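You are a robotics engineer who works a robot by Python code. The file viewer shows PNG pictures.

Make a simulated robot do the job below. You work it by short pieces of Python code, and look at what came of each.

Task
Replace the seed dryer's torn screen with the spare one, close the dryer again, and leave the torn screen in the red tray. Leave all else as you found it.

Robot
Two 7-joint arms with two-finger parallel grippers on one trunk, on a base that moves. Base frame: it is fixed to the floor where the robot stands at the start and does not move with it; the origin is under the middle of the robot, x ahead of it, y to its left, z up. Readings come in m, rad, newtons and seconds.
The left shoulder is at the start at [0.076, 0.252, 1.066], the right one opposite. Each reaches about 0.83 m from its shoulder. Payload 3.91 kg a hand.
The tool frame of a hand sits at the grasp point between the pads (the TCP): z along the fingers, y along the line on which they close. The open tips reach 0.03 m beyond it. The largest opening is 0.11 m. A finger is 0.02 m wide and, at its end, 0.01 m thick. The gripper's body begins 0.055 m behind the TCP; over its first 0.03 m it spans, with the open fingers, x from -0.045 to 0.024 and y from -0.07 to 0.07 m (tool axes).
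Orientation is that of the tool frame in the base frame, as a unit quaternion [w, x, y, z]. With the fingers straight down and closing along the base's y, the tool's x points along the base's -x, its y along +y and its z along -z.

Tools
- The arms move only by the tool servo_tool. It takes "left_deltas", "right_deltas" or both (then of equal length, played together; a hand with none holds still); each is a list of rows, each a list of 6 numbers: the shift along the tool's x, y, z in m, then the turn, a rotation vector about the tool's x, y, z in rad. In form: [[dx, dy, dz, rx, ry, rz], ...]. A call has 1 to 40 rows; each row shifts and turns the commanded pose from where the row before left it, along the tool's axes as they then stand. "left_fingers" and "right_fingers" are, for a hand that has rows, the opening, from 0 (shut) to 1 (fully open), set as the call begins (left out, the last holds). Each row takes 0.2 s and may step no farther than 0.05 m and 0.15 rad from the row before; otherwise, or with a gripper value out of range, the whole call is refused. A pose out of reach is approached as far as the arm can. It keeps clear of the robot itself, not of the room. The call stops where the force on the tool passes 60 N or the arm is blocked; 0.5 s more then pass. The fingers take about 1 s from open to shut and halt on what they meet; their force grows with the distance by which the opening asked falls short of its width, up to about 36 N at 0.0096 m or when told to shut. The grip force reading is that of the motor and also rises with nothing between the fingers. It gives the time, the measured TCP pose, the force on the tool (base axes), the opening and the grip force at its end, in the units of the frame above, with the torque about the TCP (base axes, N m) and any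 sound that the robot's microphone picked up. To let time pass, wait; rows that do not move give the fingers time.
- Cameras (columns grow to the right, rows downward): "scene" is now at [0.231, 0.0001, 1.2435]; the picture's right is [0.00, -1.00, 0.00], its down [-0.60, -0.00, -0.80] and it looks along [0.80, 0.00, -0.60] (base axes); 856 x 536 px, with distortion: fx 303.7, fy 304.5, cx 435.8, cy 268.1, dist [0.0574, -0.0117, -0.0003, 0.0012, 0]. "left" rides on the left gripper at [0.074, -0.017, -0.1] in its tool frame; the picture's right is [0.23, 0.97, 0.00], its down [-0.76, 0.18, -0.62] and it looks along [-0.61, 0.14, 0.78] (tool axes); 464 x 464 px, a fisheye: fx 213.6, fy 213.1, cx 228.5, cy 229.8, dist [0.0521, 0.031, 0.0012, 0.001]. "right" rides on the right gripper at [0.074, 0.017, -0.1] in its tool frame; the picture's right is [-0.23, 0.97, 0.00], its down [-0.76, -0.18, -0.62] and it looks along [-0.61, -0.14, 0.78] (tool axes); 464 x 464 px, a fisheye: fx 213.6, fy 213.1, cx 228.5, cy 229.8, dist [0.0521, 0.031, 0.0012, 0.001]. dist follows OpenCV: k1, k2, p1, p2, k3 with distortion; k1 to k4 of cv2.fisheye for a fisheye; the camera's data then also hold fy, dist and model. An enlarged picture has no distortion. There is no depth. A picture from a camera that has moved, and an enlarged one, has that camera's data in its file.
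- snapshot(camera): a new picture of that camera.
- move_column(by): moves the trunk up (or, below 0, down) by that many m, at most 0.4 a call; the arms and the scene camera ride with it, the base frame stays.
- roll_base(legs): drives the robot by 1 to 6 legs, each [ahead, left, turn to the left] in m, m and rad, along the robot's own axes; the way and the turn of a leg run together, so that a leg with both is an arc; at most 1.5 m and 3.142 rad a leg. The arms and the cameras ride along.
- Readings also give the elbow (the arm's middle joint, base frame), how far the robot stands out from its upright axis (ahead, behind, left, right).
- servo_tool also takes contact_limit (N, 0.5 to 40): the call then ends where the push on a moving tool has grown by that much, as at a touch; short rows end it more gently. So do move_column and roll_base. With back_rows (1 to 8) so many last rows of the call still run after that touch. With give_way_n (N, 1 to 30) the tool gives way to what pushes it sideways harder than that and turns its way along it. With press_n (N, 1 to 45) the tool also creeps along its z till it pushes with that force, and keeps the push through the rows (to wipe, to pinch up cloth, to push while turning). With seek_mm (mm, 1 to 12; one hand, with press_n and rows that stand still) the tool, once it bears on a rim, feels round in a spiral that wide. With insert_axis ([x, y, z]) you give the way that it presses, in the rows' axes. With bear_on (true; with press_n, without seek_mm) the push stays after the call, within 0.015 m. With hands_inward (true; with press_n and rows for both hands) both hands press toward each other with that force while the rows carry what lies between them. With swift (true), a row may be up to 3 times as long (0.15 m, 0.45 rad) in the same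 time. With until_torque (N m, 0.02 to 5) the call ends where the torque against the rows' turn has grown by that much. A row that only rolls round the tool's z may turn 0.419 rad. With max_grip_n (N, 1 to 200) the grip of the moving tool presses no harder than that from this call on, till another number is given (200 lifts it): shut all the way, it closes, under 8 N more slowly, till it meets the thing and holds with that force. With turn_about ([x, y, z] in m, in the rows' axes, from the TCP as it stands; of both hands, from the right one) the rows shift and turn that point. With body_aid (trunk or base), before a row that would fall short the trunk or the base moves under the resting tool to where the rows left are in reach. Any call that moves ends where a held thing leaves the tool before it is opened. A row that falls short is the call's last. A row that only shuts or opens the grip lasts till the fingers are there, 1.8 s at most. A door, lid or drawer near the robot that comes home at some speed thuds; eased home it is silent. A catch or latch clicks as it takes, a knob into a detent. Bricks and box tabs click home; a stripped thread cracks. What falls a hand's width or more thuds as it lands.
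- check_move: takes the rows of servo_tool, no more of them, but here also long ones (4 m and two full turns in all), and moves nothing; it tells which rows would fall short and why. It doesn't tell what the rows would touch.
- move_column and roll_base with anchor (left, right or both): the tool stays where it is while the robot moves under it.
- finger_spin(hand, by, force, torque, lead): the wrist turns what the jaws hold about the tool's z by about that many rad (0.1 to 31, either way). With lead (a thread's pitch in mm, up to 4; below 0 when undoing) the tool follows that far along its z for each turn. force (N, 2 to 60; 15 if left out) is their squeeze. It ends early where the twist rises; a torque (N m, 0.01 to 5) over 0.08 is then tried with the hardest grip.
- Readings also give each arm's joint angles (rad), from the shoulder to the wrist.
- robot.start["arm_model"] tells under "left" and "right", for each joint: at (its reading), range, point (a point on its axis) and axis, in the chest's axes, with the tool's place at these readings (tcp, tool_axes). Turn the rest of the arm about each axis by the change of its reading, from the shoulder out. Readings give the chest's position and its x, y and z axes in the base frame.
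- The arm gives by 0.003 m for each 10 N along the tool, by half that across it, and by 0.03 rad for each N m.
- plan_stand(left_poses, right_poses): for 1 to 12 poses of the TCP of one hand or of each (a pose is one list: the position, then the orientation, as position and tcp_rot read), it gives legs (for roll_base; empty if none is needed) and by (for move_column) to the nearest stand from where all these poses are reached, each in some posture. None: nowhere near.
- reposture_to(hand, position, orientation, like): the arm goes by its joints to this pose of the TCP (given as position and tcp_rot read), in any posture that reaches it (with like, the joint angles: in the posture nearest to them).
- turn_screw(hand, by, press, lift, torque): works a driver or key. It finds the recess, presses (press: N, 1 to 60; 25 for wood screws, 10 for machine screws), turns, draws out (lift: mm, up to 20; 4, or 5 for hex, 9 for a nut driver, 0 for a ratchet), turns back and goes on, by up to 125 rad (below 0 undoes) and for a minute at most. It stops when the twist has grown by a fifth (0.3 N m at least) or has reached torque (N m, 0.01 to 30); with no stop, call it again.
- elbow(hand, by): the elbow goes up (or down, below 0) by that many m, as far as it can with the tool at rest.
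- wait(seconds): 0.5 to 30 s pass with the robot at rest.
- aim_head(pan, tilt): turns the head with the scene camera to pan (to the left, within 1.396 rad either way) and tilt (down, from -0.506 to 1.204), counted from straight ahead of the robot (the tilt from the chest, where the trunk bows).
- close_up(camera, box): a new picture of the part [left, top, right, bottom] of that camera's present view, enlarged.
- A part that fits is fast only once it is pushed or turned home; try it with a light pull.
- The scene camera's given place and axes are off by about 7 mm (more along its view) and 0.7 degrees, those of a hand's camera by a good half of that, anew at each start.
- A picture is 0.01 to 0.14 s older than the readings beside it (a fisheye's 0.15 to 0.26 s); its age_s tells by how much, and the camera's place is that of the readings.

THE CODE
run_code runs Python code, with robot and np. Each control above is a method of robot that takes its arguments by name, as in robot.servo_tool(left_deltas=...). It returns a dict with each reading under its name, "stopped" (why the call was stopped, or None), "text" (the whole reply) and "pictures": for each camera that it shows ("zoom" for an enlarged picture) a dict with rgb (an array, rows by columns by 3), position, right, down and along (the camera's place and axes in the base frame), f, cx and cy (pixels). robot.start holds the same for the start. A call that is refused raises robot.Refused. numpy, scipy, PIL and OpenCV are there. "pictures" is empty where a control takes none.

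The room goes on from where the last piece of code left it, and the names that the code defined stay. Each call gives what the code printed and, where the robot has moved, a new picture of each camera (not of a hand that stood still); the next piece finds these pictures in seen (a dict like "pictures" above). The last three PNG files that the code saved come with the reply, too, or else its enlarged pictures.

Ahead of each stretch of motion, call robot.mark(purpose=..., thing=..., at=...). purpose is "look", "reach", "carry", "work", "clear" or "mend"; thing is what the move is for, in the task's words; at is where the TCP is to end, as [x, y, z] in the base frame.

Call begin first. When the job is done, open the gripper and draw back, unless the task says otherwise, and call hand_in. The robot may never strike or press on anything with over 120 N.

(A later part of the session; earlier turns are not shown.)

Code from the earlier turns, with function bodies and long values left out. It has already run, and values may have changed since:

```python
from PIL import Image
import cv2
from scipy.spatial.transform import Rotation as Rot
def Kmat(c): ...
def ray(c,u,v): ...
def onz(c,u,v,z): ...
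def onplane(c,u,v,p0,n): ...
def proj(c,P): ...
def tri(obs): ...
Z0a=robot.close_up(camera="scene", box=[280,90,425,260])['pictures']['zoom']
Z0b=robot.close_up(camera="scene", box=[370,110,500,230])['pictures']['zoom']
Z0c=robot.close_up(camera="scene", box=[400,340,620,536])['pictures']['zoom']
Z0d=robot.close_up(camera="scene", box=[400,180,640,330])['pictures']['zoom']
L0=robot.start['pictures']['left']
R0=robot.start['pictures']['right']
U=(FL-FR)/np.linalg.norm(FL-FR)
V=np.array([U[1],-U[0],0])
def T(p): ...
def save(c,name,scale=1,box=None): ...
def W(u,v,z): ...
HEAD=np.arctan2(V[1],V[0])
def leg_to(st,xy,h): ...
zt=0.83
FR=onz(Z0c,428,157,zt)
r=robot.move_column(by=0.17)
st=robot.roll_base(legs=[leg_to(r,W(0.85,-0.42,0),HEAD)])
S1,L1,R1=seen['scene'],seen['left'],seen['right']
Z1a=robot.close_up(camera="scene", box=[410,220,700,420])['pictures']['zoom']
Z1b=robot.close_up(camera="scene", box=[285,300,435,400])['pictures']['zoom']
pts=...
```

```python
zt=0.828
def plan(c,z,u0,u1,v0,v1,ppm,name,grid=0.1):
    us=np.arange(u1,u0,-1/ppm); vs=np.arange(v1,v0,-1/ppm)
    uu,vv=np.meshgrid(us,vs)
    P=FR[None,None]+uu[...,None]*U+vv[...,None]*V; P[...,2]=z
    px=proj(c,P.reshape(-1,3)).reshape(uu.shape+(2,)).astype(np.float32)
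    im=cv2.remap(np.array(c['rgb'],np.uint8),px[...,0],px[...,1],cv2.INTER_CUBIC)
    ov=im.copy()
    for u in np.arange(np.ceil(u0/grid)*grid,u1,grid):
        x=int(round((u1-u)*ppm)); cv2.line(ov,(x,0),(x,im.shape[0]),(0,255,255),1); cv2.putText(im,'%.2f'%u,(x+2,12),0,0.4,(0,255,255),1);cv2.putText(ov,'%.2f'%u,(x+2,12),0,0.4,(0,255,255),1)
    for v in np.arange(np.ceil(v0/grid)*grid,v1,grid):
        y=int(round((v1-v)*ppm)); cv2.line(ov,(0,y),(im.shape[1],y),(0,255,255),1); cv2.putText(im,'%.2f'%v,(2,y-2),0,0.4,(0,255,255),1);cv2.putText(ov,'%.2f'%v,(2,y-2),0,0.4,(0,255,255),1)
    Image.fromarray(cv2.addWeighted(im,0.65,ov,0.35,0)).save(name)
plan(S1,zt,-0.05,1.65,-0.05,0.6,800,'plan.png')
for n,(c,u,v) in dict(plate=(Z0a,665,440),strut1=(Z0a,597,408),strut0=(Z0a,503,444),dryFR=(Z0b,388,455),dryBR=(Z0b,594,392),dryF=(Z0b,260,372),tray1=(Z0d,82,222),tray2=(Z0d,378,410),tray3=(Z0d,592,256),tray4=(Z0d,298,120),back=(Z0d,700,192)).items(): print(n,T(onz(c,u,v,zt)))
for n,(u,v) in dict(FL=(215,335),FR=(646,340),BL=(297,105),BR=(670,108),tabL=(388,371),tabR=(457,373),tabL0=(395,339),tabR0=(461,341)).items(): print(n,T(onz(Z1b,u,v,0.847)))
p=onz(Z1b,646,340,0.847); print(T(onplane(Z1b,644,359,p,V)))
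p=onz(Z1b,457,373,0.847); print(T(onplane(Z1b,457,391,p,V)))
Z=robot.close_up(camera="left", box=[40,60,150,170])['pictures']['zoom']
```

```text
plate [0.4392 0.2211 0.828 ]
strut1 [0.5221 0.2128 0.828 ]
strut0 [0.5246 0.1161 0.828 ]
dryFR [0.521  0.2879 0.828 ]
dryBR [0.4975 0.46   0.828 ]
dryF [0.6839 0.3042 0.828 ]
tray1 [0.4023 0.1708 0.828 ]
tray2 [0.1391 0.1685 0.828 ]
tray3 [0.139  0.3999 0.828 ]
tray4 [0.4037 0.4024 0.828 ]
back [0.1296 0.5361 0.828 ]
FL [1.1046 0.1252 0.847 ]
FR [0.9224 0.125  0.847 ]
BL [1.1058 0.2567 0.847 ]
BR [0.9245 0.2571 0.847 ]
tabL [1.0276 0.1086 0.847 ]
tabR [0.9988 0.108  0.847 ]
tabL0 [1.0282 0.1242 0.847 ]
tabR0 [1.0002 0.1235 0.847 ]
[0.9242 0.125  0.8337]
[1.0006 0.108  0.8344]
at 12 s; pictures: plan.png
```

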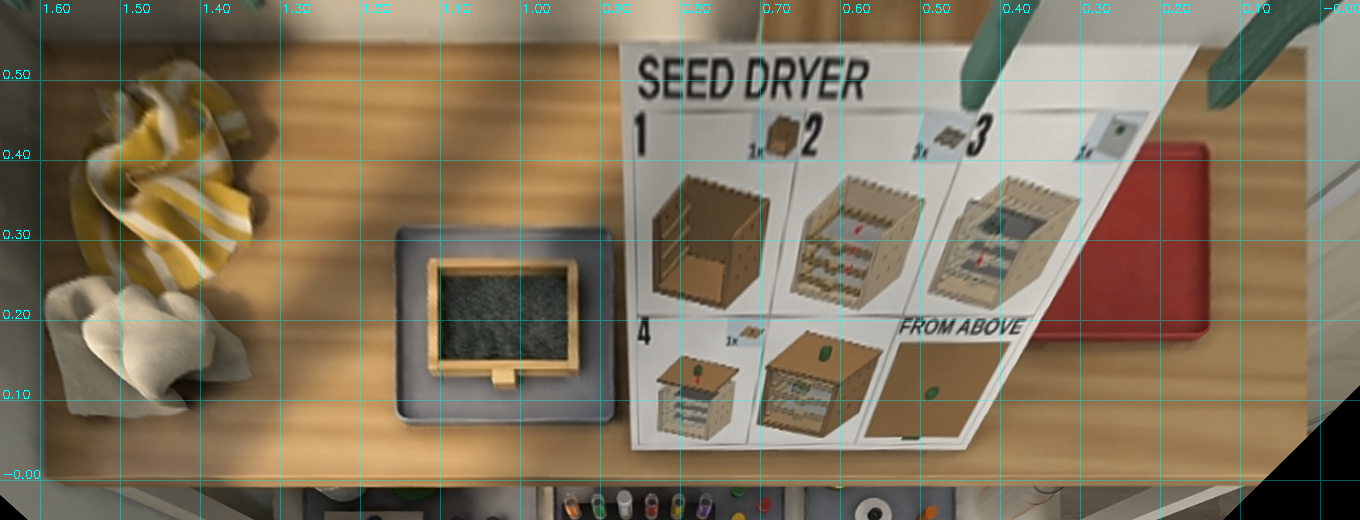

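```python
from scipy.optimize import least_squares
from scipy.spatial.transform import Slerp
# table frame: x toward wall, y left, z up
RT=np.stack([V,U,[0,0,1.]],1); OT=np.array([FR[0],FR[1],0.])
def w2t(p): return RT.T@(np.array(p,float)-OT)
def t2w(p): return RT@np.array(p,float)+OT
def q2R(q): return Rot.from_quat([q[1],q[2],q[3],q[0]]).as_matrix()
def R2q(R):
    q=Rot.from_matrix(R).as_quat(); return [q[3],q[0],q[1],q[2]]
def pose(h,s=None):
    s=s or st; return w2t(s[h+'_position']), RT.T@q2R(s[h+'_tcp_rot'])
def camT(c):
    d=dict(c); d['position']=w2t(c['position'])
    for k in ('right','down','along'): d[k]=RT.T@np.array(c[k])
    return d
def Rz(a): return Rot.from_rotvec([0,0,np.radians(a)]).as_matrix()
def Ry(a): return Rot.from_rotvec([0,np.radians(a),0]).as_matrix()
def Rx(a): return Rot.from_rotvec([np.radians(a),0,0]).as_matrix()
def fwd(pitch,yaw=0,camup=True):
    z=np.array([1.,0,0]); x=np.array([0,0,1. if camup else -1.]); R=np.stack([x,np.cross(z,x),z],1)
    return Rz(yaw)@Ry(pitch)@R
AM=robot.start['arm_model']
def fk(h,q):
    m=AM[h]; R=np.eye(3); t=np.zeros(3); P=[]
    for i in range(7):
        a=np.array(m['axis'][i]); a=a/np.linalg.norm(a); p=np.array(m['point'][i])
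        P.append(R@p+t)
        Ri=cv2.Rodrigues(a*(q[i]-m['at'][i]))[0]
        t=R@(p-Ri@p)+t; R=R@Ri
    return R@np.array(m['tcp'])+t, R@np.array(m['tool_axes']).T, P
def chest(s=None,base=None):
    s=s or st
    cp=w2t(s['chest position']); cR=RT.T@np.array(s['chest axes']).T
    if base is not None:
        x,y,hh=s['robot x, y, heading']; b=w2t([x,y,0]); dR=Rz(base[2]-np.degrees(hh-HEAD))
        cp=dR@(cp-b)+np.array([base[0],base[1],0]); cR=dR@cR
    return cp,cR
def ik(h,p,R,q0,ch,w=0.01):
    cp,cR=ch; pc=cR.T@(np.array(p)-cp); Rc=cR.T@R; rg=np.array(AM[h]['range'])
    q0=np.clip(q0,rg[:,0]+0.021,rg[:,1]-0.021)
    def f(q):
        a,B,_=fk(h,q); return np.r_[a-pc,0.3*Rot.from_matrix(B@Rc.T).as_rotvec(),w*(q-q0)]
    s=least_squares(f,q0,bounds=(rg[:,0]+0.02,rg[:,1]-0.02))
    P=fk(h,s.x)[2]
    return s.x,np.linalg.norm(s.fun[:6]),cR@P[3]+cp
def path(start,wps,vmax=0.04,wmax=0.125,blend=0.04,n=None,ramp=3):
    """smooth path through waypoints (p,R); returns list of poses, one per row"""
    ps=[np.array(start[0],float)]+[np.array(w[0],float) for w in wps]; Rs=Rot.from_matrix([start[1]]+[w[1] for w in wps])
    d=[max(np.linalg.norm(ps[i+1]-ps[i])/vmax,(Rs[i].inv()*Rs[i+1]).magnitude()/wmax,1e-3) for i in range(len(wps))]
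    s=np.r_[0,np.cumsum(d)]; sl=Slerp(s,Rs); ps=np.array(ps); hw=blend/vmax
    def at(x):
        k=min(hw,x,s[-1]-x); xs=np.clip(x+np.linspace(-k,k,9),0,s[-1])
        return np.array([np.interp(xs,s,ps[:,j]).mean() for j in range(3)]), sl(xs).mean().as_matrix()
    N=n or max(2,int(np.ceil(s[-1]+ramp-1)))
    v=np.array([min(1,(i+1)/ramp,(N-i)/ramp) for i in range(N)]); c=np.cumsum(v)/v.sum()*s[-1]
    return [at(min(x,s[-1])) for x in c]
def rows(start,ps):
    out=[];p,R=start
    for p2,R2 in ps:
        out.append([float(x) for x in np.r_[R.T@(p2-p),Rot.from_matrix(R.T@R2).as_rotvec()]]); p,R=p2,R2
    return out
def simulate(h,ps,ch,q=None,every=4):
    q=np.array(st[h+'_joint angles'] if q is None else q)
    for i,(p,R) in enumerate(ps):
        q,e,el=ik(h,p,R,q,ch,0.004)
        if i%every==every-1 or i==len(ps)-1 or e>0.003: print(i,np.round(p,3),np.round(q,2),'err %.4f'%e,'elb',np.round(el,2))
    return q
def show(s):
    print('t',s['time'],'stopped:',s['stopped'],'base',w2t(list(s['robot x, y, heading'][:2])+[0])[:2],round(np.degrees(s['robot x, y, heading'][2]-HEAD),2))
    for h in ('left','right'):
        if h+'_position' not in s: continue
        p,R=pose(h,s); print(h,p,'z',R[:,2],'y',R[:,1],'F',np.round(RT.T@np.array(s[h+'_contact_force']),1),'Tq',np.round(RT.T@np.array(s[h+'_wrist_torque']),2),'w',s[h+'_gripper_width'],'gf',s[h+'_gripper_force'],'\n    q',s[h+'_joint angles'],'elb',w2t(s[h+'_elbow']))
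    known=('time','left_','right_','trunk travel','robot x','stands out','chest','head pan')
    for l in s['text'].split('\n'):
        if not l.startswith(known): print('  >>',l)
show(st)
cp,cR=chest()
for h in ('left','right'):
    a,B,P=fk(h,st[h+'_joint angles']); print(cR@a+cp, (cR@B)[:,2])
lean=30
def cardR(phi):
    z=np.array([-np.sin(np.radians(lean)),0,-np.cos(np.radians(lean))]); x=np.array([0,-1.,0]); R=np.stack([x,np.cross(z,x),z],1)
    return R@Ry(phi)
B1=(-0.25,0.64,0)
ch=chest(base=B1)
a,B,_=fk('left',st['left_joint angles']); s0=(ch[1]@a+ch[0],Rot.from_matrix(ch[1]@B).as_matrix())
for phi in (0,20):
    print('phi',phi)
    Rc=cardR(phi); G=np.array([0.178,0.651,1.080])
    q=simulate('left',path(s0,[(G-0.075*Rc[:,2],Rc),(G,Rc)]),ch)
    up=np.array([0,0,0.06])
    q=simulate('left',path((G,Rc),[(G+up,Rc),([0.18,0.93,1.15],Rz(15)@Rc),([0.22,1.03,1.15],Rz(90)@Rc),([0.27,1.04,1.15],Rz(170)@Rc),([0.375,1.04,1.13],Rz(180)@Rc),([0.375,1.04,1.08],Rz(180)@Rc)]),ch,q)
```

```text
t 12.2 stopped: None base [-0.425   0.8364] 0.67
left [0.0768 1.1019 1.2076] z [-0.0018 -0.0008 -1.    ] y [-0.0124  0.9999 -0.0008] F [ 0.3 -0.1 -0.3] Tq [-0.01 -0.02  0.  ] w 0.1101 gf 0.0 
    q [1.812, 0.696, -1.178, 1.506, -1.557, 1.997, -2.318] elb [-0.1367  1.2837  1.2728]
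right [0.0025 0.6189 1.2301] z [ 0.0008 -0.0018 -1.    ] y [-0.0123  0.9999 -0.0018] F [-0.8  0.3  0.1] Tq [-0.    0.07  0.01] w 0.1098 gf 0.0 
    q [1.861, 0.749, -1.164, 1.815, 1.773, -2.011, 1.127] elb [-0.1396  0.3815  1.2844]
  >> cut short: leg 1
[0.0768 1.1022 1.2086] [-0.0001 -0.0007 -1.    ]
[0.0024 0.6188 1.2297] [-0.0014 -0.001  -1.    ]
phi 0
3 [0.246 0.843 1.194] [ 1.9   0.56 -1.36  1.45 -1.44  1.99 -1.86] err 0.0000 elb [0.06 1.04 1.29]
7 [0.234 0.767 1.175] [ 1.93  0.35 -1.49  1.29 -1.28  1.99 -1.3 ] err 0.0000 elb [0.09 0.98 1.3 ]
11 [0.222 0.691 1.155] [ 1.89  0.14 -1.54  1.08 -1.13  1.98 -0.8 ] err 0.0000 elb [0.1  0.91 1.29]
15 [0.185 0.651 1.092] [ 1.79  0.13 -1.58  1.19 -1.08  1.82 -0.45] err 0.0000 elb [0.1  0.9  1.25]
16 [0.178 0.651 1.08 ] [ 1.77  0.14 -1.59  1.23 -1.09  1.8  -0.43] err 0.0000 elb [0.1  0.91 1.25]
3 [0.178 0.708 1.142] [ 1.86  0.3  -1.53  1.35 -1.01  1.87 -0.37] err 0.0000 elb [0.1  0.96 1.28]
7 [0.18  0.863 1.148] [ 1.87  0.7  -1.53  1.51 -1.02  1.94 -0.44] err 0.0000 elb [0.04 1.08 1.28]
11 [0.188 0.951 1.15 ] [ 1.88  0.91 -1.54  1.47 -1.02  1.92 -0.35] err 0.0000 elb [-0.    1.14  1.27]
15 [0.203 0.988 1.15 ] [ 1.88  1.04 -1.54  1.45 -1.    1.76 -0.04] err 0.0000 elb [-0.04  1.16  1.27]
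19 [0.218 1.025 1.15 ] [ 1.89  1.17 -1.55  1.49 -1.03  1.57  0.3 ] err 0.0000 elb [-0.07  1.19  1.27]
23 [0.235 1.033 1.15 ] [ 1.92  1.25 -1.57  1.61 -1.15  1.35  0.77] err 0.0000 elb [-0.1   1.2   1.27]
27 [0.253 1.037 1.15 ] [ 1.95  1.28 -1.6   1.73 -1.39  1.2   1.36] err 0.0000 elb [-0.11  1.2   1.27]
31 [0.28  1.04  1.148] [ 1.97  1.21 -1.64  1.76 -1.67  1.2   1.96] err 0.0000 elb [-0.09  1.19  1.27]
35 [0.375 1.04  1.093] [ 1.86  0.94 -1.68  1.38 -1.75  1.08  2.07] err 0.0000 elb [-0.01  1.14  1.26]
36 [0.375 1.04  1.08 ] [ 1.84  0.94 -1.69  1.39 -1.76  1.05  2.08] err 0.0000 elb [-0.01  1.14  1.26]
phi 20
3 [0.246 0.852 1.194] [ 1.87  0.59 -1.32  1.43 -1.41  1.99 -1.9 ] err 0.0000 elb [0.06 1.05 1.28]
7 [0.234 0.789 1.175] [ 1.84  0.45 -1.36  1.31 -1.24  1.97 -1.36] err 0.0000 elb [0.08 1.01 1.28]
11 [0.222 0.726 1.156] [ 1.79  0.35 -1.38  1.24 -1.1   1.87 -0.84] err 0.0000 elb [0.09 0.98 1.26]
15 [0.196 0.665 1.112] [ 1.7   0.32 -1.41  1.33 -1.04  1.64 -0.42] err 0.0000 elb [0.09 0.97 1.23]
17 [0.178 0.651 1.08 ] [ 1.65  0.32 -1.43  1.41 -1.08  1.56 -0.38] err 0.0000 elb [0.09 0.97 1.21]
3 [0.178 0.708 1.142] [ 1.73  0.48 -1.37  1.5  -1.    1.65 -0.33] err 0.0000 elb [0.08 1.02 1.24]
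7 [0.18  0.863 1.148] [ 1.72  0.86 -1.34  1.6  -0.97  1.74 -0.42] err 0.0000 elb [0.01 1.12 1.24]
11 [0.188 0.951 1.15 ] [ 1.71  1.08 -1.32  1.59 -0.97  1.68 -0.34] err 0.0000 elb [-0.05  1.17  1.24]
15 [0.203 0.988 1.15 ] [ 1.71  1.23 -1.32  1.67 -1.04  1.45 -0.  ] err 0.0000 elb [-0.09  1.2   1.25]
19 [0.218 1.025 1.15 ] [ 1.72  1.36 -1.34  1.77 -1.2   1.24  0.42] err 0.0000 elb [-0.13  1.21  1.25]
23 [0.235 1.033 1.15 ] [ 1.74  1.38 -1.37  1.9  -1.52  1.12  1.05] err 0.0000 elb [-0.14  1.21  1.25]
27 [0.253 1.037 1.15 ] [ 1.76  1.3  -1.39  1.97 -1.88  1.24  1.71] err 0.0000 elb [-0.11  1.2   1.25]
31 [0.28  1.04  1.148] [ 1.78  1.13 -1.42  1.88 -2.09  1.49  2.21] err 0.0000 elb [-0.06  1.18  1.25]
35 [0.375 1.04  1.093] [ 1.71  0.84 -1.48  1.43 -2.2   1.41  2.29] err 0.0000 elb [0.01 1.12 1.23]
36 [0.375 1.04  1.08 ] [ 1.68  0.84 -1.48  1.43 -2.21  1.39  2.3 ] err 0.0000 elb [0.01 1.12 1.23]
at 12 s; pictures: none, as the robot has not moved
```

```python
c=camT(Z0a)
p1=onz(c,597,408,zt); p2=onplane(c,557,298,p1,[0,1,0]); print(p1,p2)
robot.mark(purpose="reach", thing="instruction card in front of the seed dryer", at=list(t2w([0.178,0.651,1.08])))
st=robot.roll_base(legs=[leg_to(st,t2w([-0.26,0.65,0]),HEAD)]); show(st)
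```

```text
[0.2128 0.5221 0.828 ] [0.1808 0.5221 0.9383]
t 14.8 stopped: None base [-0.2594  0.6513] 0.15
left [0.241  0.9101 1.2097] z [ 0.0008 -0.0018 -1.    ] y [-0.0016  1.     -0.0018] F [ 0.6 -0.5  0.2] Tq [ 0.04 -0.01  0.  ] w 0.1101 gf 0.0 
    q [1.812, 0.696, -1.178, 1.506, -1.557, 1.997, -2.318] elb [0.0311 1.0936 1.2726]
right [0.162  0.4283 1.2296] z [-0.0018 -0.0008 -1.    ] y [ 0.0011  1.     -0.0008] F [-0.6 -0.3 -0.4] Tq [-0.02  0.03  0.05] w 0.1098 gf 0.0 
    q [1.861, 0.749, -1.164, 1.815, 1.773, -2.011, 1.127] elb [0.0164 0.1954 1.2855]
at 15 s; pictures: scene, right, left
```

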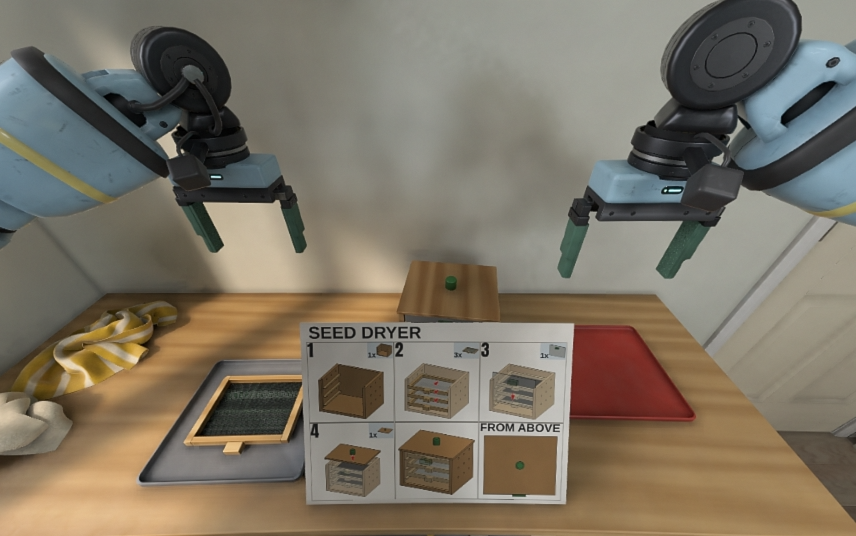

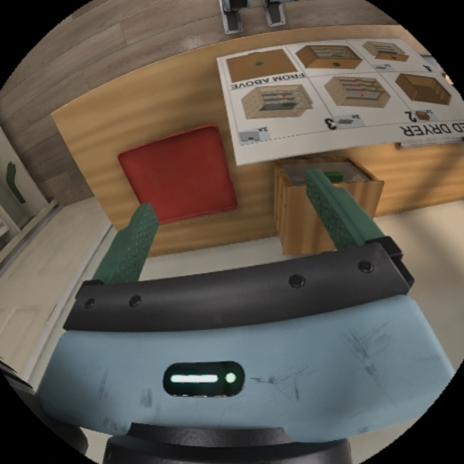

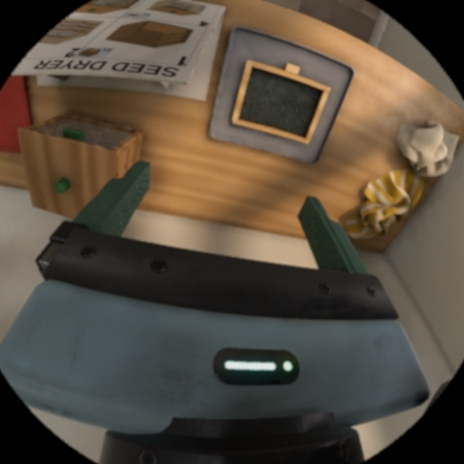

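```python
S2,L2,R2=seen['scene'],seen['left'],seen['right']
Z2a=robot.close_up(camera="scene", box=[285,310,590,515])['pictures']['zoom']
Z2b=robot.close_up(camera="scene", box=[380,250,520,338])['pictures']['zoom']
Z2c=robot.close_up(camera="scene", box=[125,350,325,495])['pictures']['zoom']
```

```text
at 15 s; pictures: 021_zoom.png, 022_zoom.png, 023_zoom.png
```

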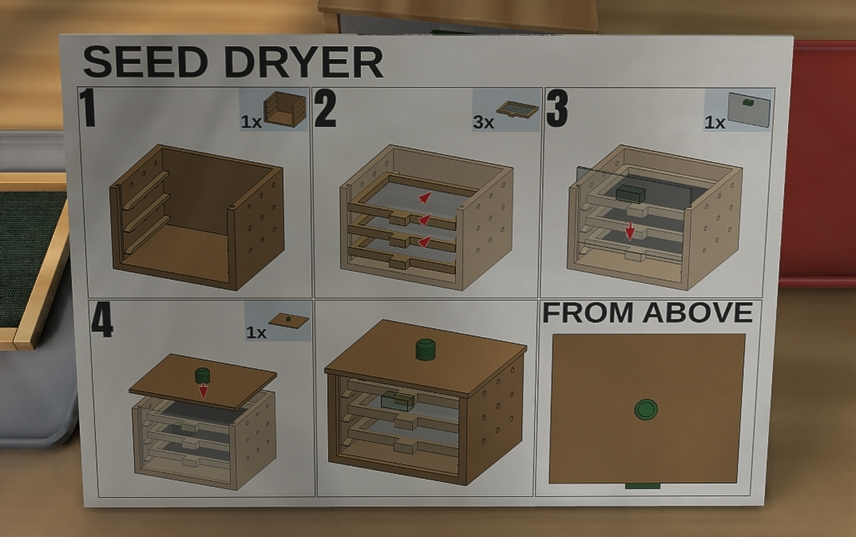

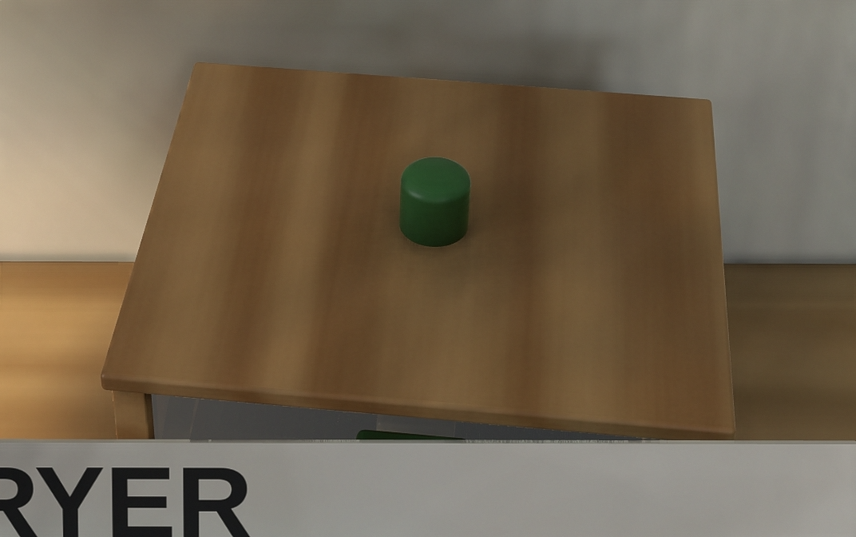

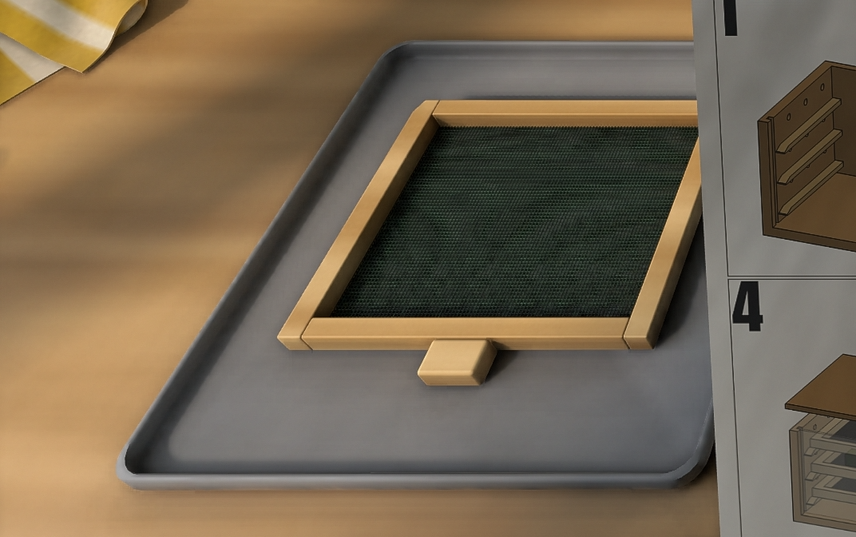

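```python
save(R2,'a.png',3,(0,0,464,270)); save(L2,'b.png',3,(0,0,464,270)); save(R1,'c.png',3,(0,30,464,300))
```

```text
at 15 s; pictures: a.png, b.png, c.png
```

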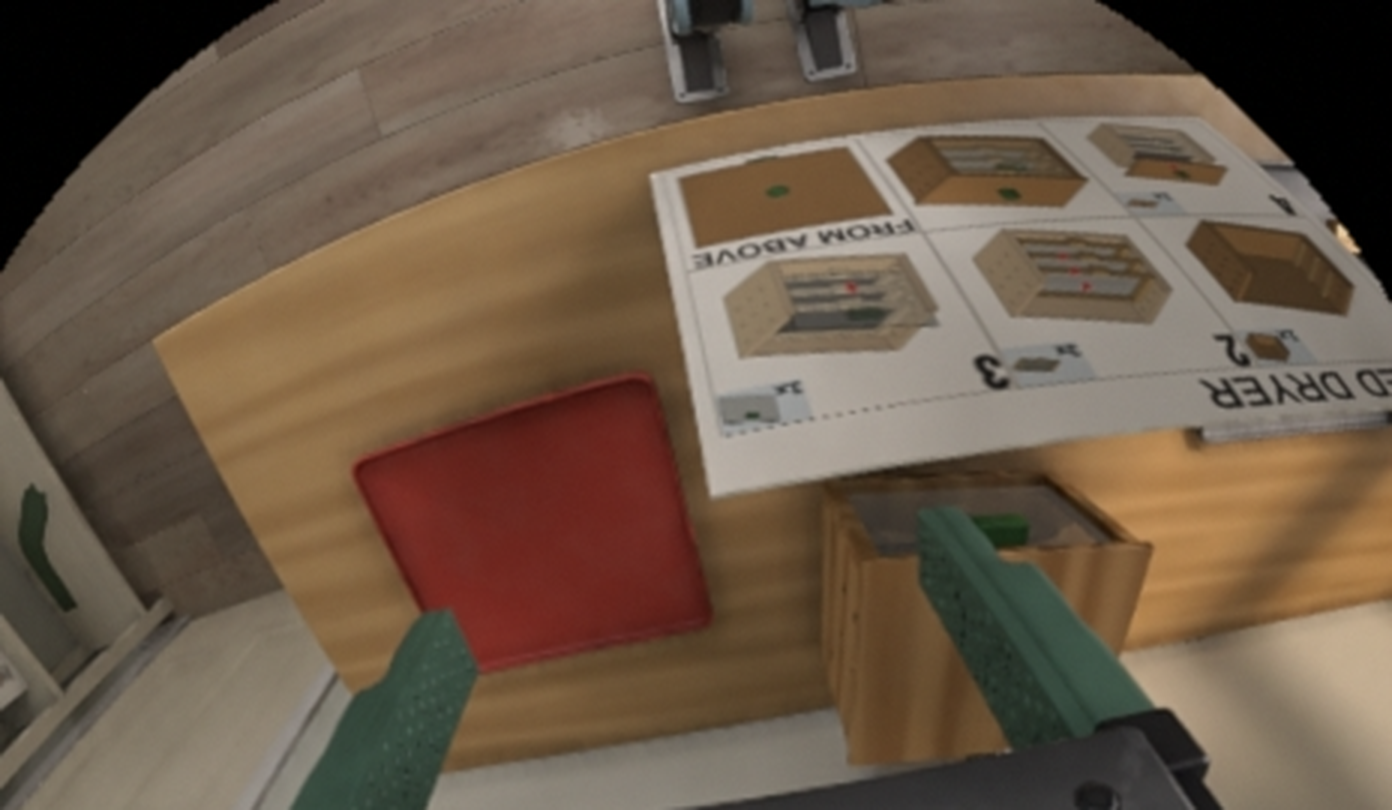

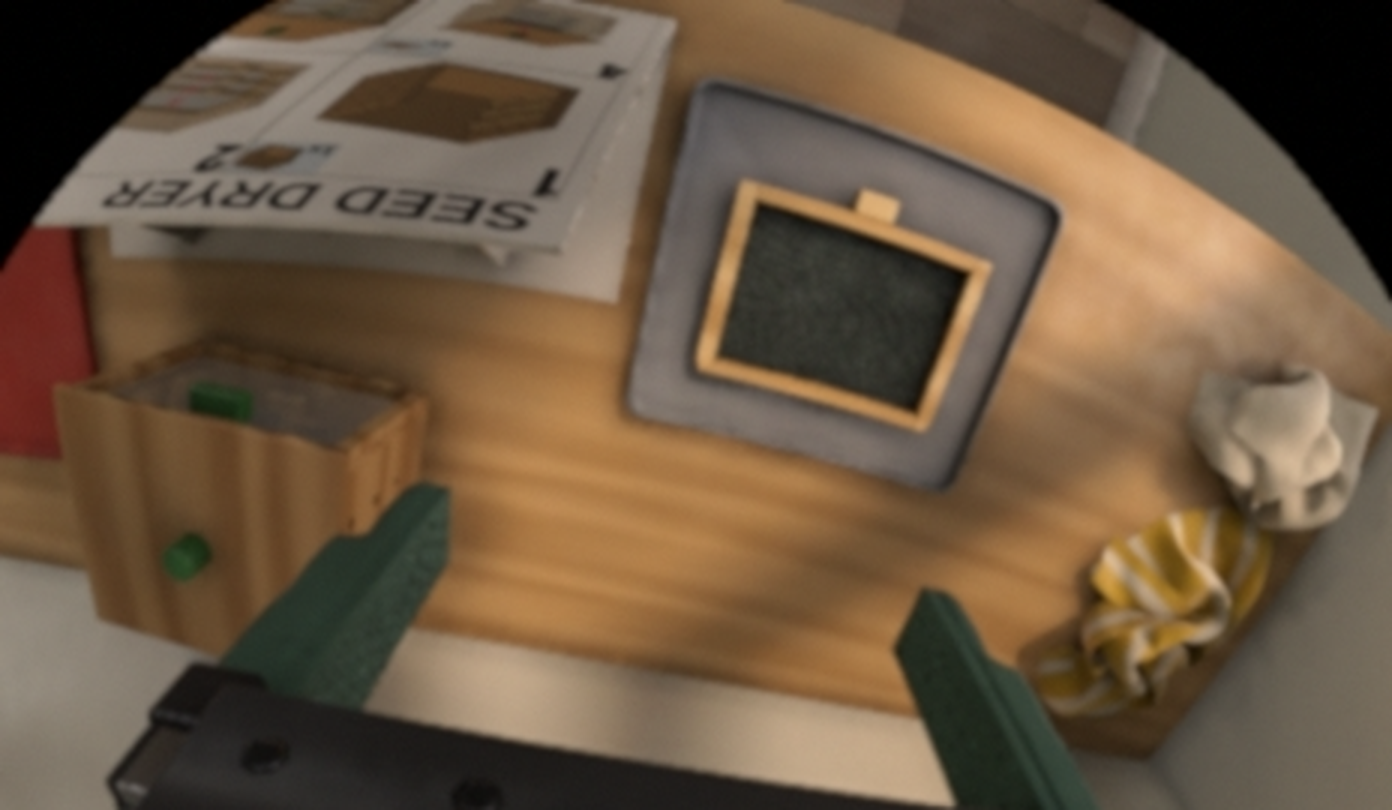

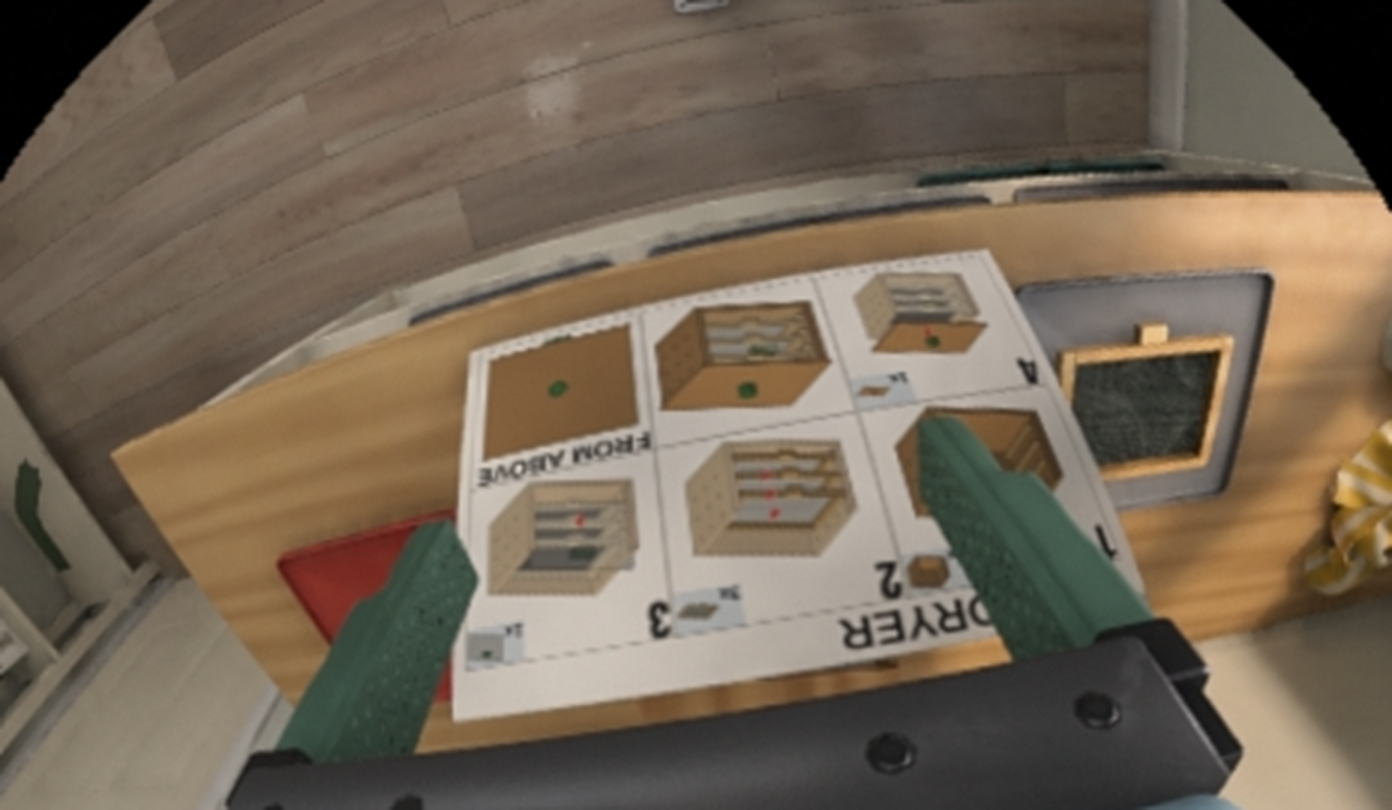

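```python
def up(c,u,v,k=3,x0=0,y0=0): return (c,(u+0.5)/k-0.5+x0,(v+0.5)/k-0.5+y0)
OBS={}
def add(n,cam,o): OBS.setdefault(n,[]).append((cam,camT(o[0]),o[1],o[2]))
for n,l in dict(
 cTL=[(Z0a,327,30),(Z1a,96,112),(Z2a,59,35)],cTR=[(Z0a,613,114),(Z1a,676,118),(Z2a,794,37)],
 cBL=[(Z0a,243,340),(Z1a,93,498),(Z2a,84,506)],cBR=[(Z0a,471,523),(Z1a,638,505),(Z2a,764,505)],
 cdot=[(Z0a,444,404),(Z1a,546,423),(Z2a,646,409)],
 knob=[(Z0b,407,113),(Z1a,349,59),(Z2b,435,178)],lidBR=[(Z0b,618,167),(Z1a,440,39),(Z2b,711,100)],lidBL=[(Z0b,428,97),(Z1a,239,26),(Z2b,195,62)],
 lidFR=[(Z0b,381,218),(Z2b,735,431)],lidFL=[(Z2b,101,377)],
 spFL=[(Z0a,234,242),(Z1b,215,335),(Z2c,277,337)],spFR=[(Z1b,646,340),(Z2c,650,336)],
 spTL=[(Z1b,388,371),(Z2c,417,372)],spTR=[(Z1b,457,373),(Z2c,474,372)],
 tabFR=[(Z0c,428,160)],plateR=[(Z0a,665,439)]).items():
    for o in l: add(n,'scene',o)
for n,(u,v) in dict(cTR=(713,496),cBR=(650,175),cBL=(1199,117),cdot=(777,191),lidFR=(859,559),lidFL=(1153,543),lidBR=(849,764),tabFR=(154,341)).items(): add(n,'right',up(R2,u,v))
for n,(u,v) in dict(cTR=(454,720),cBR=(470,352),cBL=(989,250),cdot=(558,388),tabFR=(111,455),spFL=(1234,336),spFR=(1060,352),spTL=(1167,324),spTR=(1137,326)).items(): add(n,'right',up(R1,u,v,3,0,30))
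for n,(u,v) in dict(cTL=(561,249),cBL=(676,18),lidFR=(54,387),lidFL=(346,452),lidBR=(98,617),knob=(182,562),spFL=(993,264),spFR=(742,180),spTL=(901,198),spTR=(862,187),plateR=(111,255)).items(): add(n,'left',up(L2,u,v))
add('tabFR','right',(R0,296,144)); add('tabFR','left',(L0,17,86)); add('cBL','left',(L1,121,74)); add('spFL','left',(L1,225,134))
CAL={k:np.zeros(6) for k in ('scene','left','right')}
def corr(c,x):
    A=np.stack([c['right'],c['down'],c['along']],1); d=dict(c); d['position']=c['position']+A@x[:3]
    B=A@cv2.Rodrigues(np.array(x[3:],float))[0]; d['right'],d['down'],d['along']=B.T; return d
def cc(c,name): return corr(camT(c),CAL[name])
PT={}
def bundle(extra=None,verbose=True):
    names=[n for n in OBS if len(OBS[n])>=2]; cams=list(CAL)
    x0=np.r_[np.concatenate([CAL[k] for k in cams]),np.concatenate([tri([o[1:] for o in OBS[n]])[0] for n in names])]
    pre=[]
    for i,n in enumerate(names):
        for cam,c,u,v in OBS[n]:
            A=np.stack([c['right'],c['down'],c['along']],1); d=np.linalg.solve(A,ray(c,u,v)[1]); d/=np.linalg.norm(d)
            pre.append((i,cams.index(cam),c['position'],A,d,0.0012 if cam=='scene' else 0.003))
    def f(x):
        Rs=[cv2.Rodrigues(x[6*j+3:6*j+6].copy())[0] for j in range(3)]; r=[]
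        for i,j,p,A,d,s in pre:
            X=Rs[j].T@(A.T@(x[18+3*i:21+3*i]-p)-x[6*j:6*j+3]); r.append((X/np.linalg.norm(X)-d)/s)
        for j,k in enumerate(cams):
            s=1 if k=='scene' else 0.6
            r.append(x[6*j:6*j+3]/(np.array([0.004,0.004,0.006])*s)); r.append(x[6*j+3:6*j+6]/(0.008*s))
        if extra: r.append(np.array(extra({n:x[18+3*i:21+3*i] for i,n in enumerate(names)})))
        return np.concatenate(r)
    s=least_squares(f,x0,loss='soft_l1',x_scale=0.01)
    for j,k in enumerate(cams): CAL[k]=s.x[6*j:6*j+6]; print(k,CAL[k])
    res=np.linalg.norm(s.fun[:3*len(pre)].reshape(-1,3),axis=1)
    for i,n in enumerate(names):
        PT[n]=s.x[18+3*i:21+3*i]
        if verbose: print(n,PT[n],np.round([res[k] for k,p in enumerate(pre) if p[0]==i],1))
def ex1(P): return [(P['cTL'][2]-P['cTR'][2])/0.001,(P['cBL'][2]-P['cBR'][2])/0.001]+[(P[k][2]-P['lidFR'][2])/0.001 for k in ('lidFL','lidBL','lidBR')]+[(P[k][2]-P['spFL'][2])/0.001 for k in ('spFR',)]
bundle(ex1)
print(np.linalg.norm(PT['cTL']-PT['cTR']),np.linalg.norm(PT['cTL']-PT['cBL']),np.degrees(np.arctan2(*(PT['cTL']-PT['cBL'])[[0,2]])))
```

```text
scene [ 0.001   0.0054 -0.0035 -0.0034  0.0048 -0.0053]
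left [ 0.0027  0.0029  0.0011 -0.0104 -0.0032  0.0012]
right [ 0.0012 -0.0009 -0.0011 -0.0031  0.0057  0.0013]
cTL [0.1812 0.8552 1.0826] [0.5 0.4 0.  0.6]
cTR [0.1823 0.4356 1.0831] [0.5 0.2 1.1 1.  0.7]
cBL [0.0312 0.855  0.8233] [0.4 0.4 0.3 0.2 2.  1.1 0.9]
cBR [0.0325 0.4344 0.8229] [0.6 0.5 0.3 0.2 0.1]
cdot [0.0649 0.5106 0.8796] [0.1 0.3 0.4 0.4 0.8]
knob [0.3906 0.6124 0.9978] [0.6 0.5 0.6 1.3]
lidBR [0.469  0.4941 0.9752] [0.3 0.3 0.6 0.9 0.7]
lidBL [0.4946 0.7082 0.9747] [0.5 1.  0.1]
lidFR [0.2862 0.515  0.9752] [0.7 0.4 2.  0.7]
lidFL [0.3097 0.7284 0.9753] [0.5 0.5 0.5]
spFL [0.1225 1.1027 0.8347] [0.7 0.6 0.2 1.1 0.2 0.7]
spFR [0.1232 0.9183 0.8346] [0.5 0.1 0.4 0.6]
spTL [0.1045 1.0232 0.8375] [0.6 0.6 0.6 0.6]
spTR [0.1054 0.9956 0.8357] [0.8 1.  1.  0.3]
tabFR [ 0.0026 -0.0073  0.8152] [2.7 0.4 0.4 6.4 2.6]
plateR [0.2225 0.4339 0.8219] [0.4 0.8]
0.41958696180228977 0.2995675047264453 30.051723013543864
at 15 s; pictures: none, as the robot has not moved
```

```python
zt=0.82
def go(left=None,right=None,check=False,kw=None,**opt):
    global st
    kw=kw or {}; a={}; P={}
    for h,w in (('left',left),('right',right)):
        if w is not None: P[h]=path(pose(h),w,**kw)
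    N=max(len(v) for v in P.values())
    for h,w in (('left',left),('right',right)):
        if w is not None:
            if len(P[h])<N: P[h]=path(pose(h),w,**{**kw,'n':N})
            a[h+'_deltas']=rows(pose(h),P[h])
    if check:
        print(N,'rows:',robot.check_move(**a)['text']); return P
    st=robot.servo_tool(**a,**opt); show(st)
def grip(h,o,n=1,**opt):
    global st
    st=robot.servo_tool(**{h+'_deltas':[[0]*6]*n,h+'_fingers':o},**opt); show(st)
Rc=cardR(15); Gc=np.array([0.1795,0.645,1.075])
w=[(Gc-0.085*Rc[:,2],Rc),(Gc,Rc)]
P=go(left=w,check=True)
```

```text
18 rows: every row is in reach
at 15 s; pictures: scene
```

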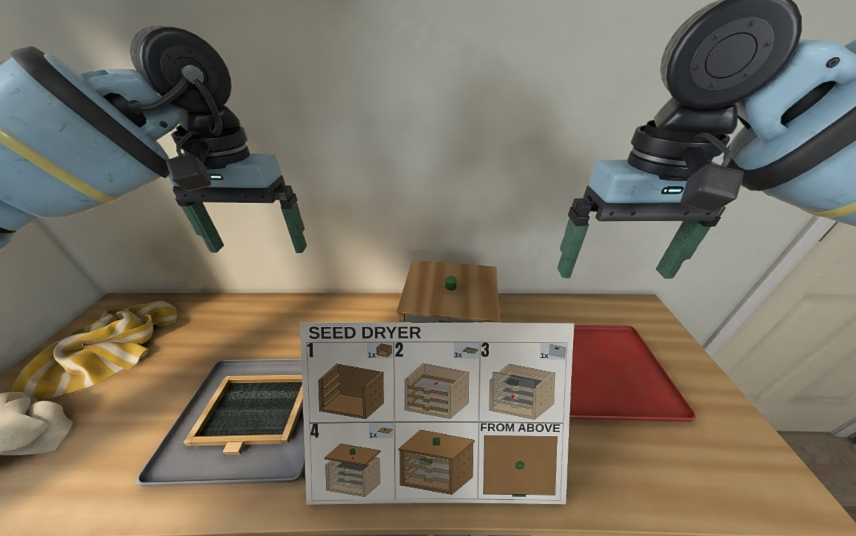

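```python
robot.mark(purpose="reach", thing="instruction card in front of the seed dryer", at=list(t2w(Gc)))
go(left=w,left_fingers=0.45)
```

```text
t 18.8 stopped: None base [-0.2593  0.6512] 0.15
left [0.1787 0.6465 1.0742] z [-0.4823 -0.2542 -0.8383] y [-0.8663 -0.0036  0.4996] F [-0.2 -0.4  0. ] Tq [ 0.02 -0.03 -0.02] w 0.05 gf 0.0 
    q [1.84, 0.201, -1.742, 1.241, -0.867, 1.503, -0.529] elb [0.0879 0.9404 1.27  ]
right [0.1618 0.4285 1.2301] z [-0.001  -0.0026 -1.    ] y [ 0.0011  1.     -0.0026] F [ 0.7 -0.3  0.9] Tq [ 0.01 -0.01 -0.01] w 0.1098 gf 0.0 
    q [1.862, 0.749, -1.164, 1.815, 1.773, -2.011, 1.127] elb [0.0164 0.1954 1.2855]
  >> left joints allow a turn about the tool's z of: [2.618, -4.014]
at 19 s; pictures: scene, left
```

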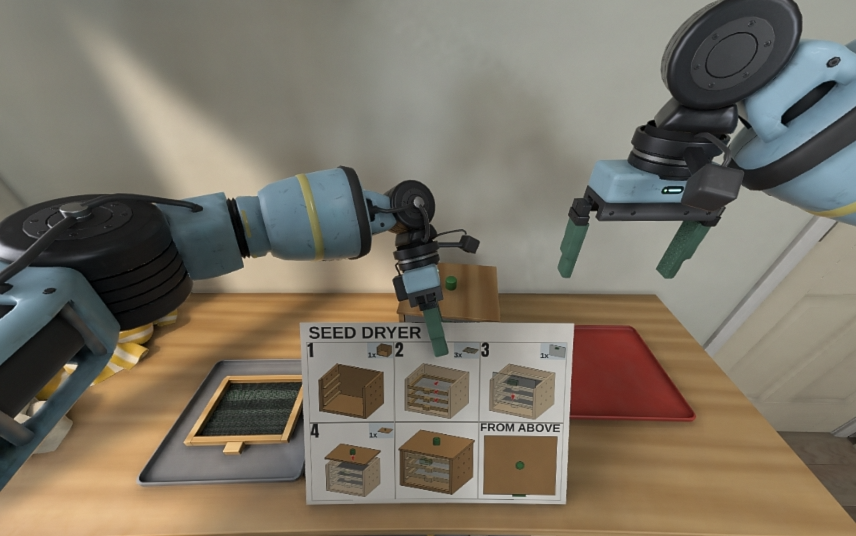

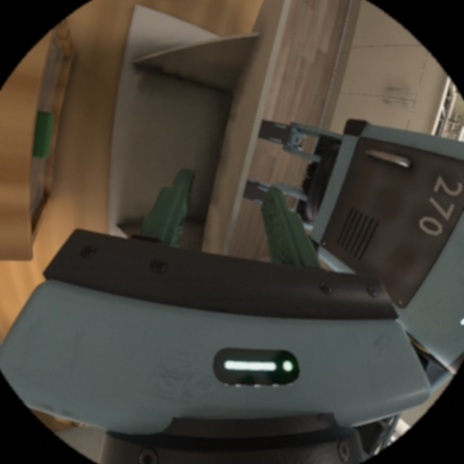

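```python
def overlay(c,name,lines=(),pts=(),k=2,box=None,out='ov.png'):
    ct=cc(c,name); im=np.array(c['rgb'],np.uint8); x0=y0=0
    if box: x0,y0=box[:2]; im=im[box[1]:box[3],box[0]:box[2]]
    im=cv2.resize(im,None,fx=k,fy=k,interpolation=cv2.INTER_CUBIC)
    f=lambda P:((proj(ct,P)-[x0,y0]+0.5)*k-0.5)
    for l in lines:
        l=np.array(l,float)
        for a,b in zip(l[:-1],l[1:]):
            q=f(np.linspace(a,b,20)); cv2.polylines(im,[np.round(q*8).astype(np.int32)],False,(255,0,255),1,cv2.LINE_AA,3)
    for p in pts:
        q=f([p])[0]; cv2.circle(im,(int(round(q[0])),int(round(q[1]))),3,(0,255,255),1,cv2.LINE_AA)
    Image.fromarray(im).save(out)
p,R=pose('left')
tips=[p+R@np.array([sx*0.01,sy*0.025,0.03]) for sx in(-1,1) for sy in (-1,1)]
overlay(seen['left'],'left',[[p+[0,-0.15,0.008]+np.array([0.004,0,0]),p+[0,0.1,0.008]+np.array([0.004,0,0])]],tips+[p],3,(100,0,400,300))
```

```text
at 19 s; pictures: ov.png
```

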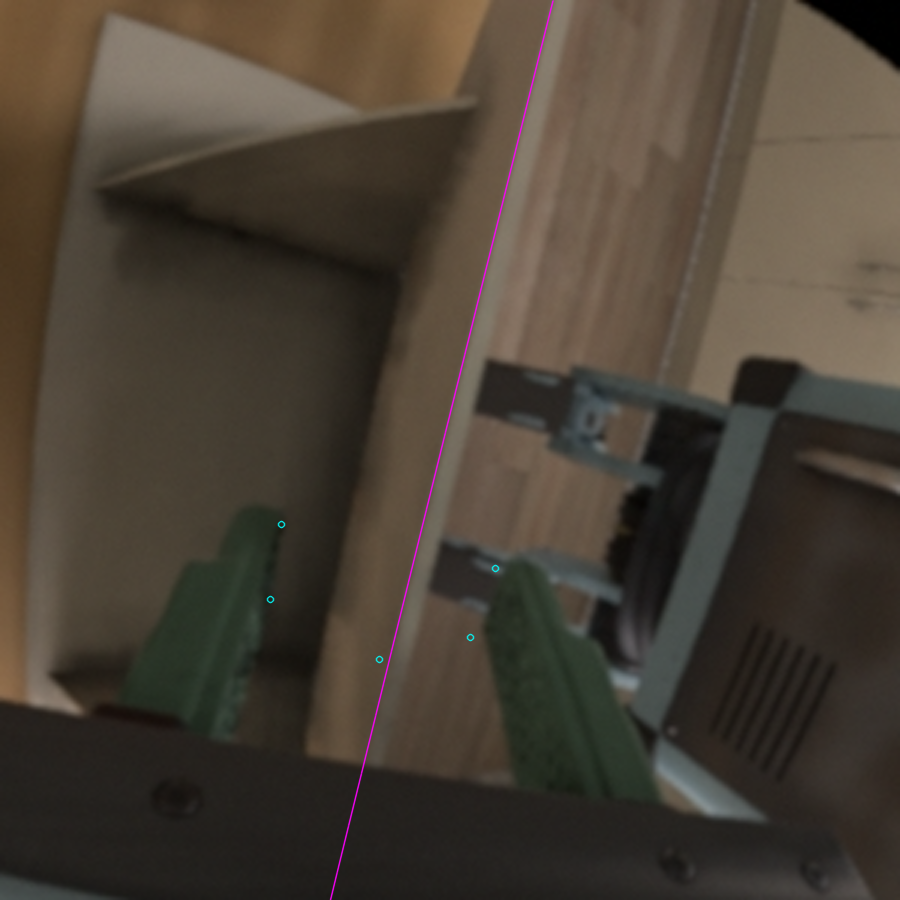

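```python
grip('left',0.0)
card_home=pose('left')
robot.mark(purpose="carry", thing="instruction card, aside behind the grey tray", at=list(t2w([0.375,1.05,1.075])))
p,R=card_home
if st['left_gripper_width']>0.0005 or True:
    go(left=[(p+[0,0,0.03],R)],kw=dict(vmax=0.01),contact_limit=14)
```

```text
t 19.5 stopped: None base [-0.2593  0.6512] 0.15
left [0.1784 0.6466 1.0741] z [-0.484  -0.2569 -0.8365] y [-0.8657  0.0011  0.5006] F [-0.8  0.2  0.7] Tq [ 0.02 -0.04  0.1 ] w 0.0028 gf 36.1 
    q [1.838, 0.206, -1.74, 1.246, -0.869, 1.497, -0.531] elb [0.0877 0.9416 1.2661]
right [0.1616 0.4285 1.23  ] z [-0.001  -0.0026 -1.    ] y [ 0.0011  1.     -0.0026] F [-0.2  0.2 -1.2] Tq [ 0.02  0.02 -0.05] w 0.1098 gf 0.1 
    q [1.861, 0.749, -1.164, 1.815, 1.773, -2.011, 1.127] elb [0.0164 0.1954 1.2855]
  >> left joints allow a turn about the tool's z of: [2.618, -4.014]
t 21.4 stopped: None base [-0.2593  0.6512] 0.15
left [0.1803 0.6451 1.1039] z [-0.4824 -0.2576 -0.8372] y [-0.8666  0.0011  0.499 ] F [ 0.2 -0.2 -2.1] Tq [ 0.01 -0.18 -0.01] w 0.0028 gf 36.1 
    q [1.88, 0.204, -1.712, 1.243, -0.845, 1.541, -0.506] elb [0.0854 0.9395 1.2824]
right [0.1618 0.4286 1.2299] z [-0.001  -0.0026 -1.    ] y [ 0.0011  1.     -0.0026] F [ 0.2 -0.2  0.7] Tq [-0.01 -0.   -0.03] w 0.1098 gf 0.1 
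    q [1.862, 0.749, -1.164, 1.815, 1.773, -2.011, 1.127] elb [0.0164 0.1954 1.2855]
  >> left joints allow a turn about the tool's z of: [2.618, -4.014]
at 21 s; pictures: scene, left
```

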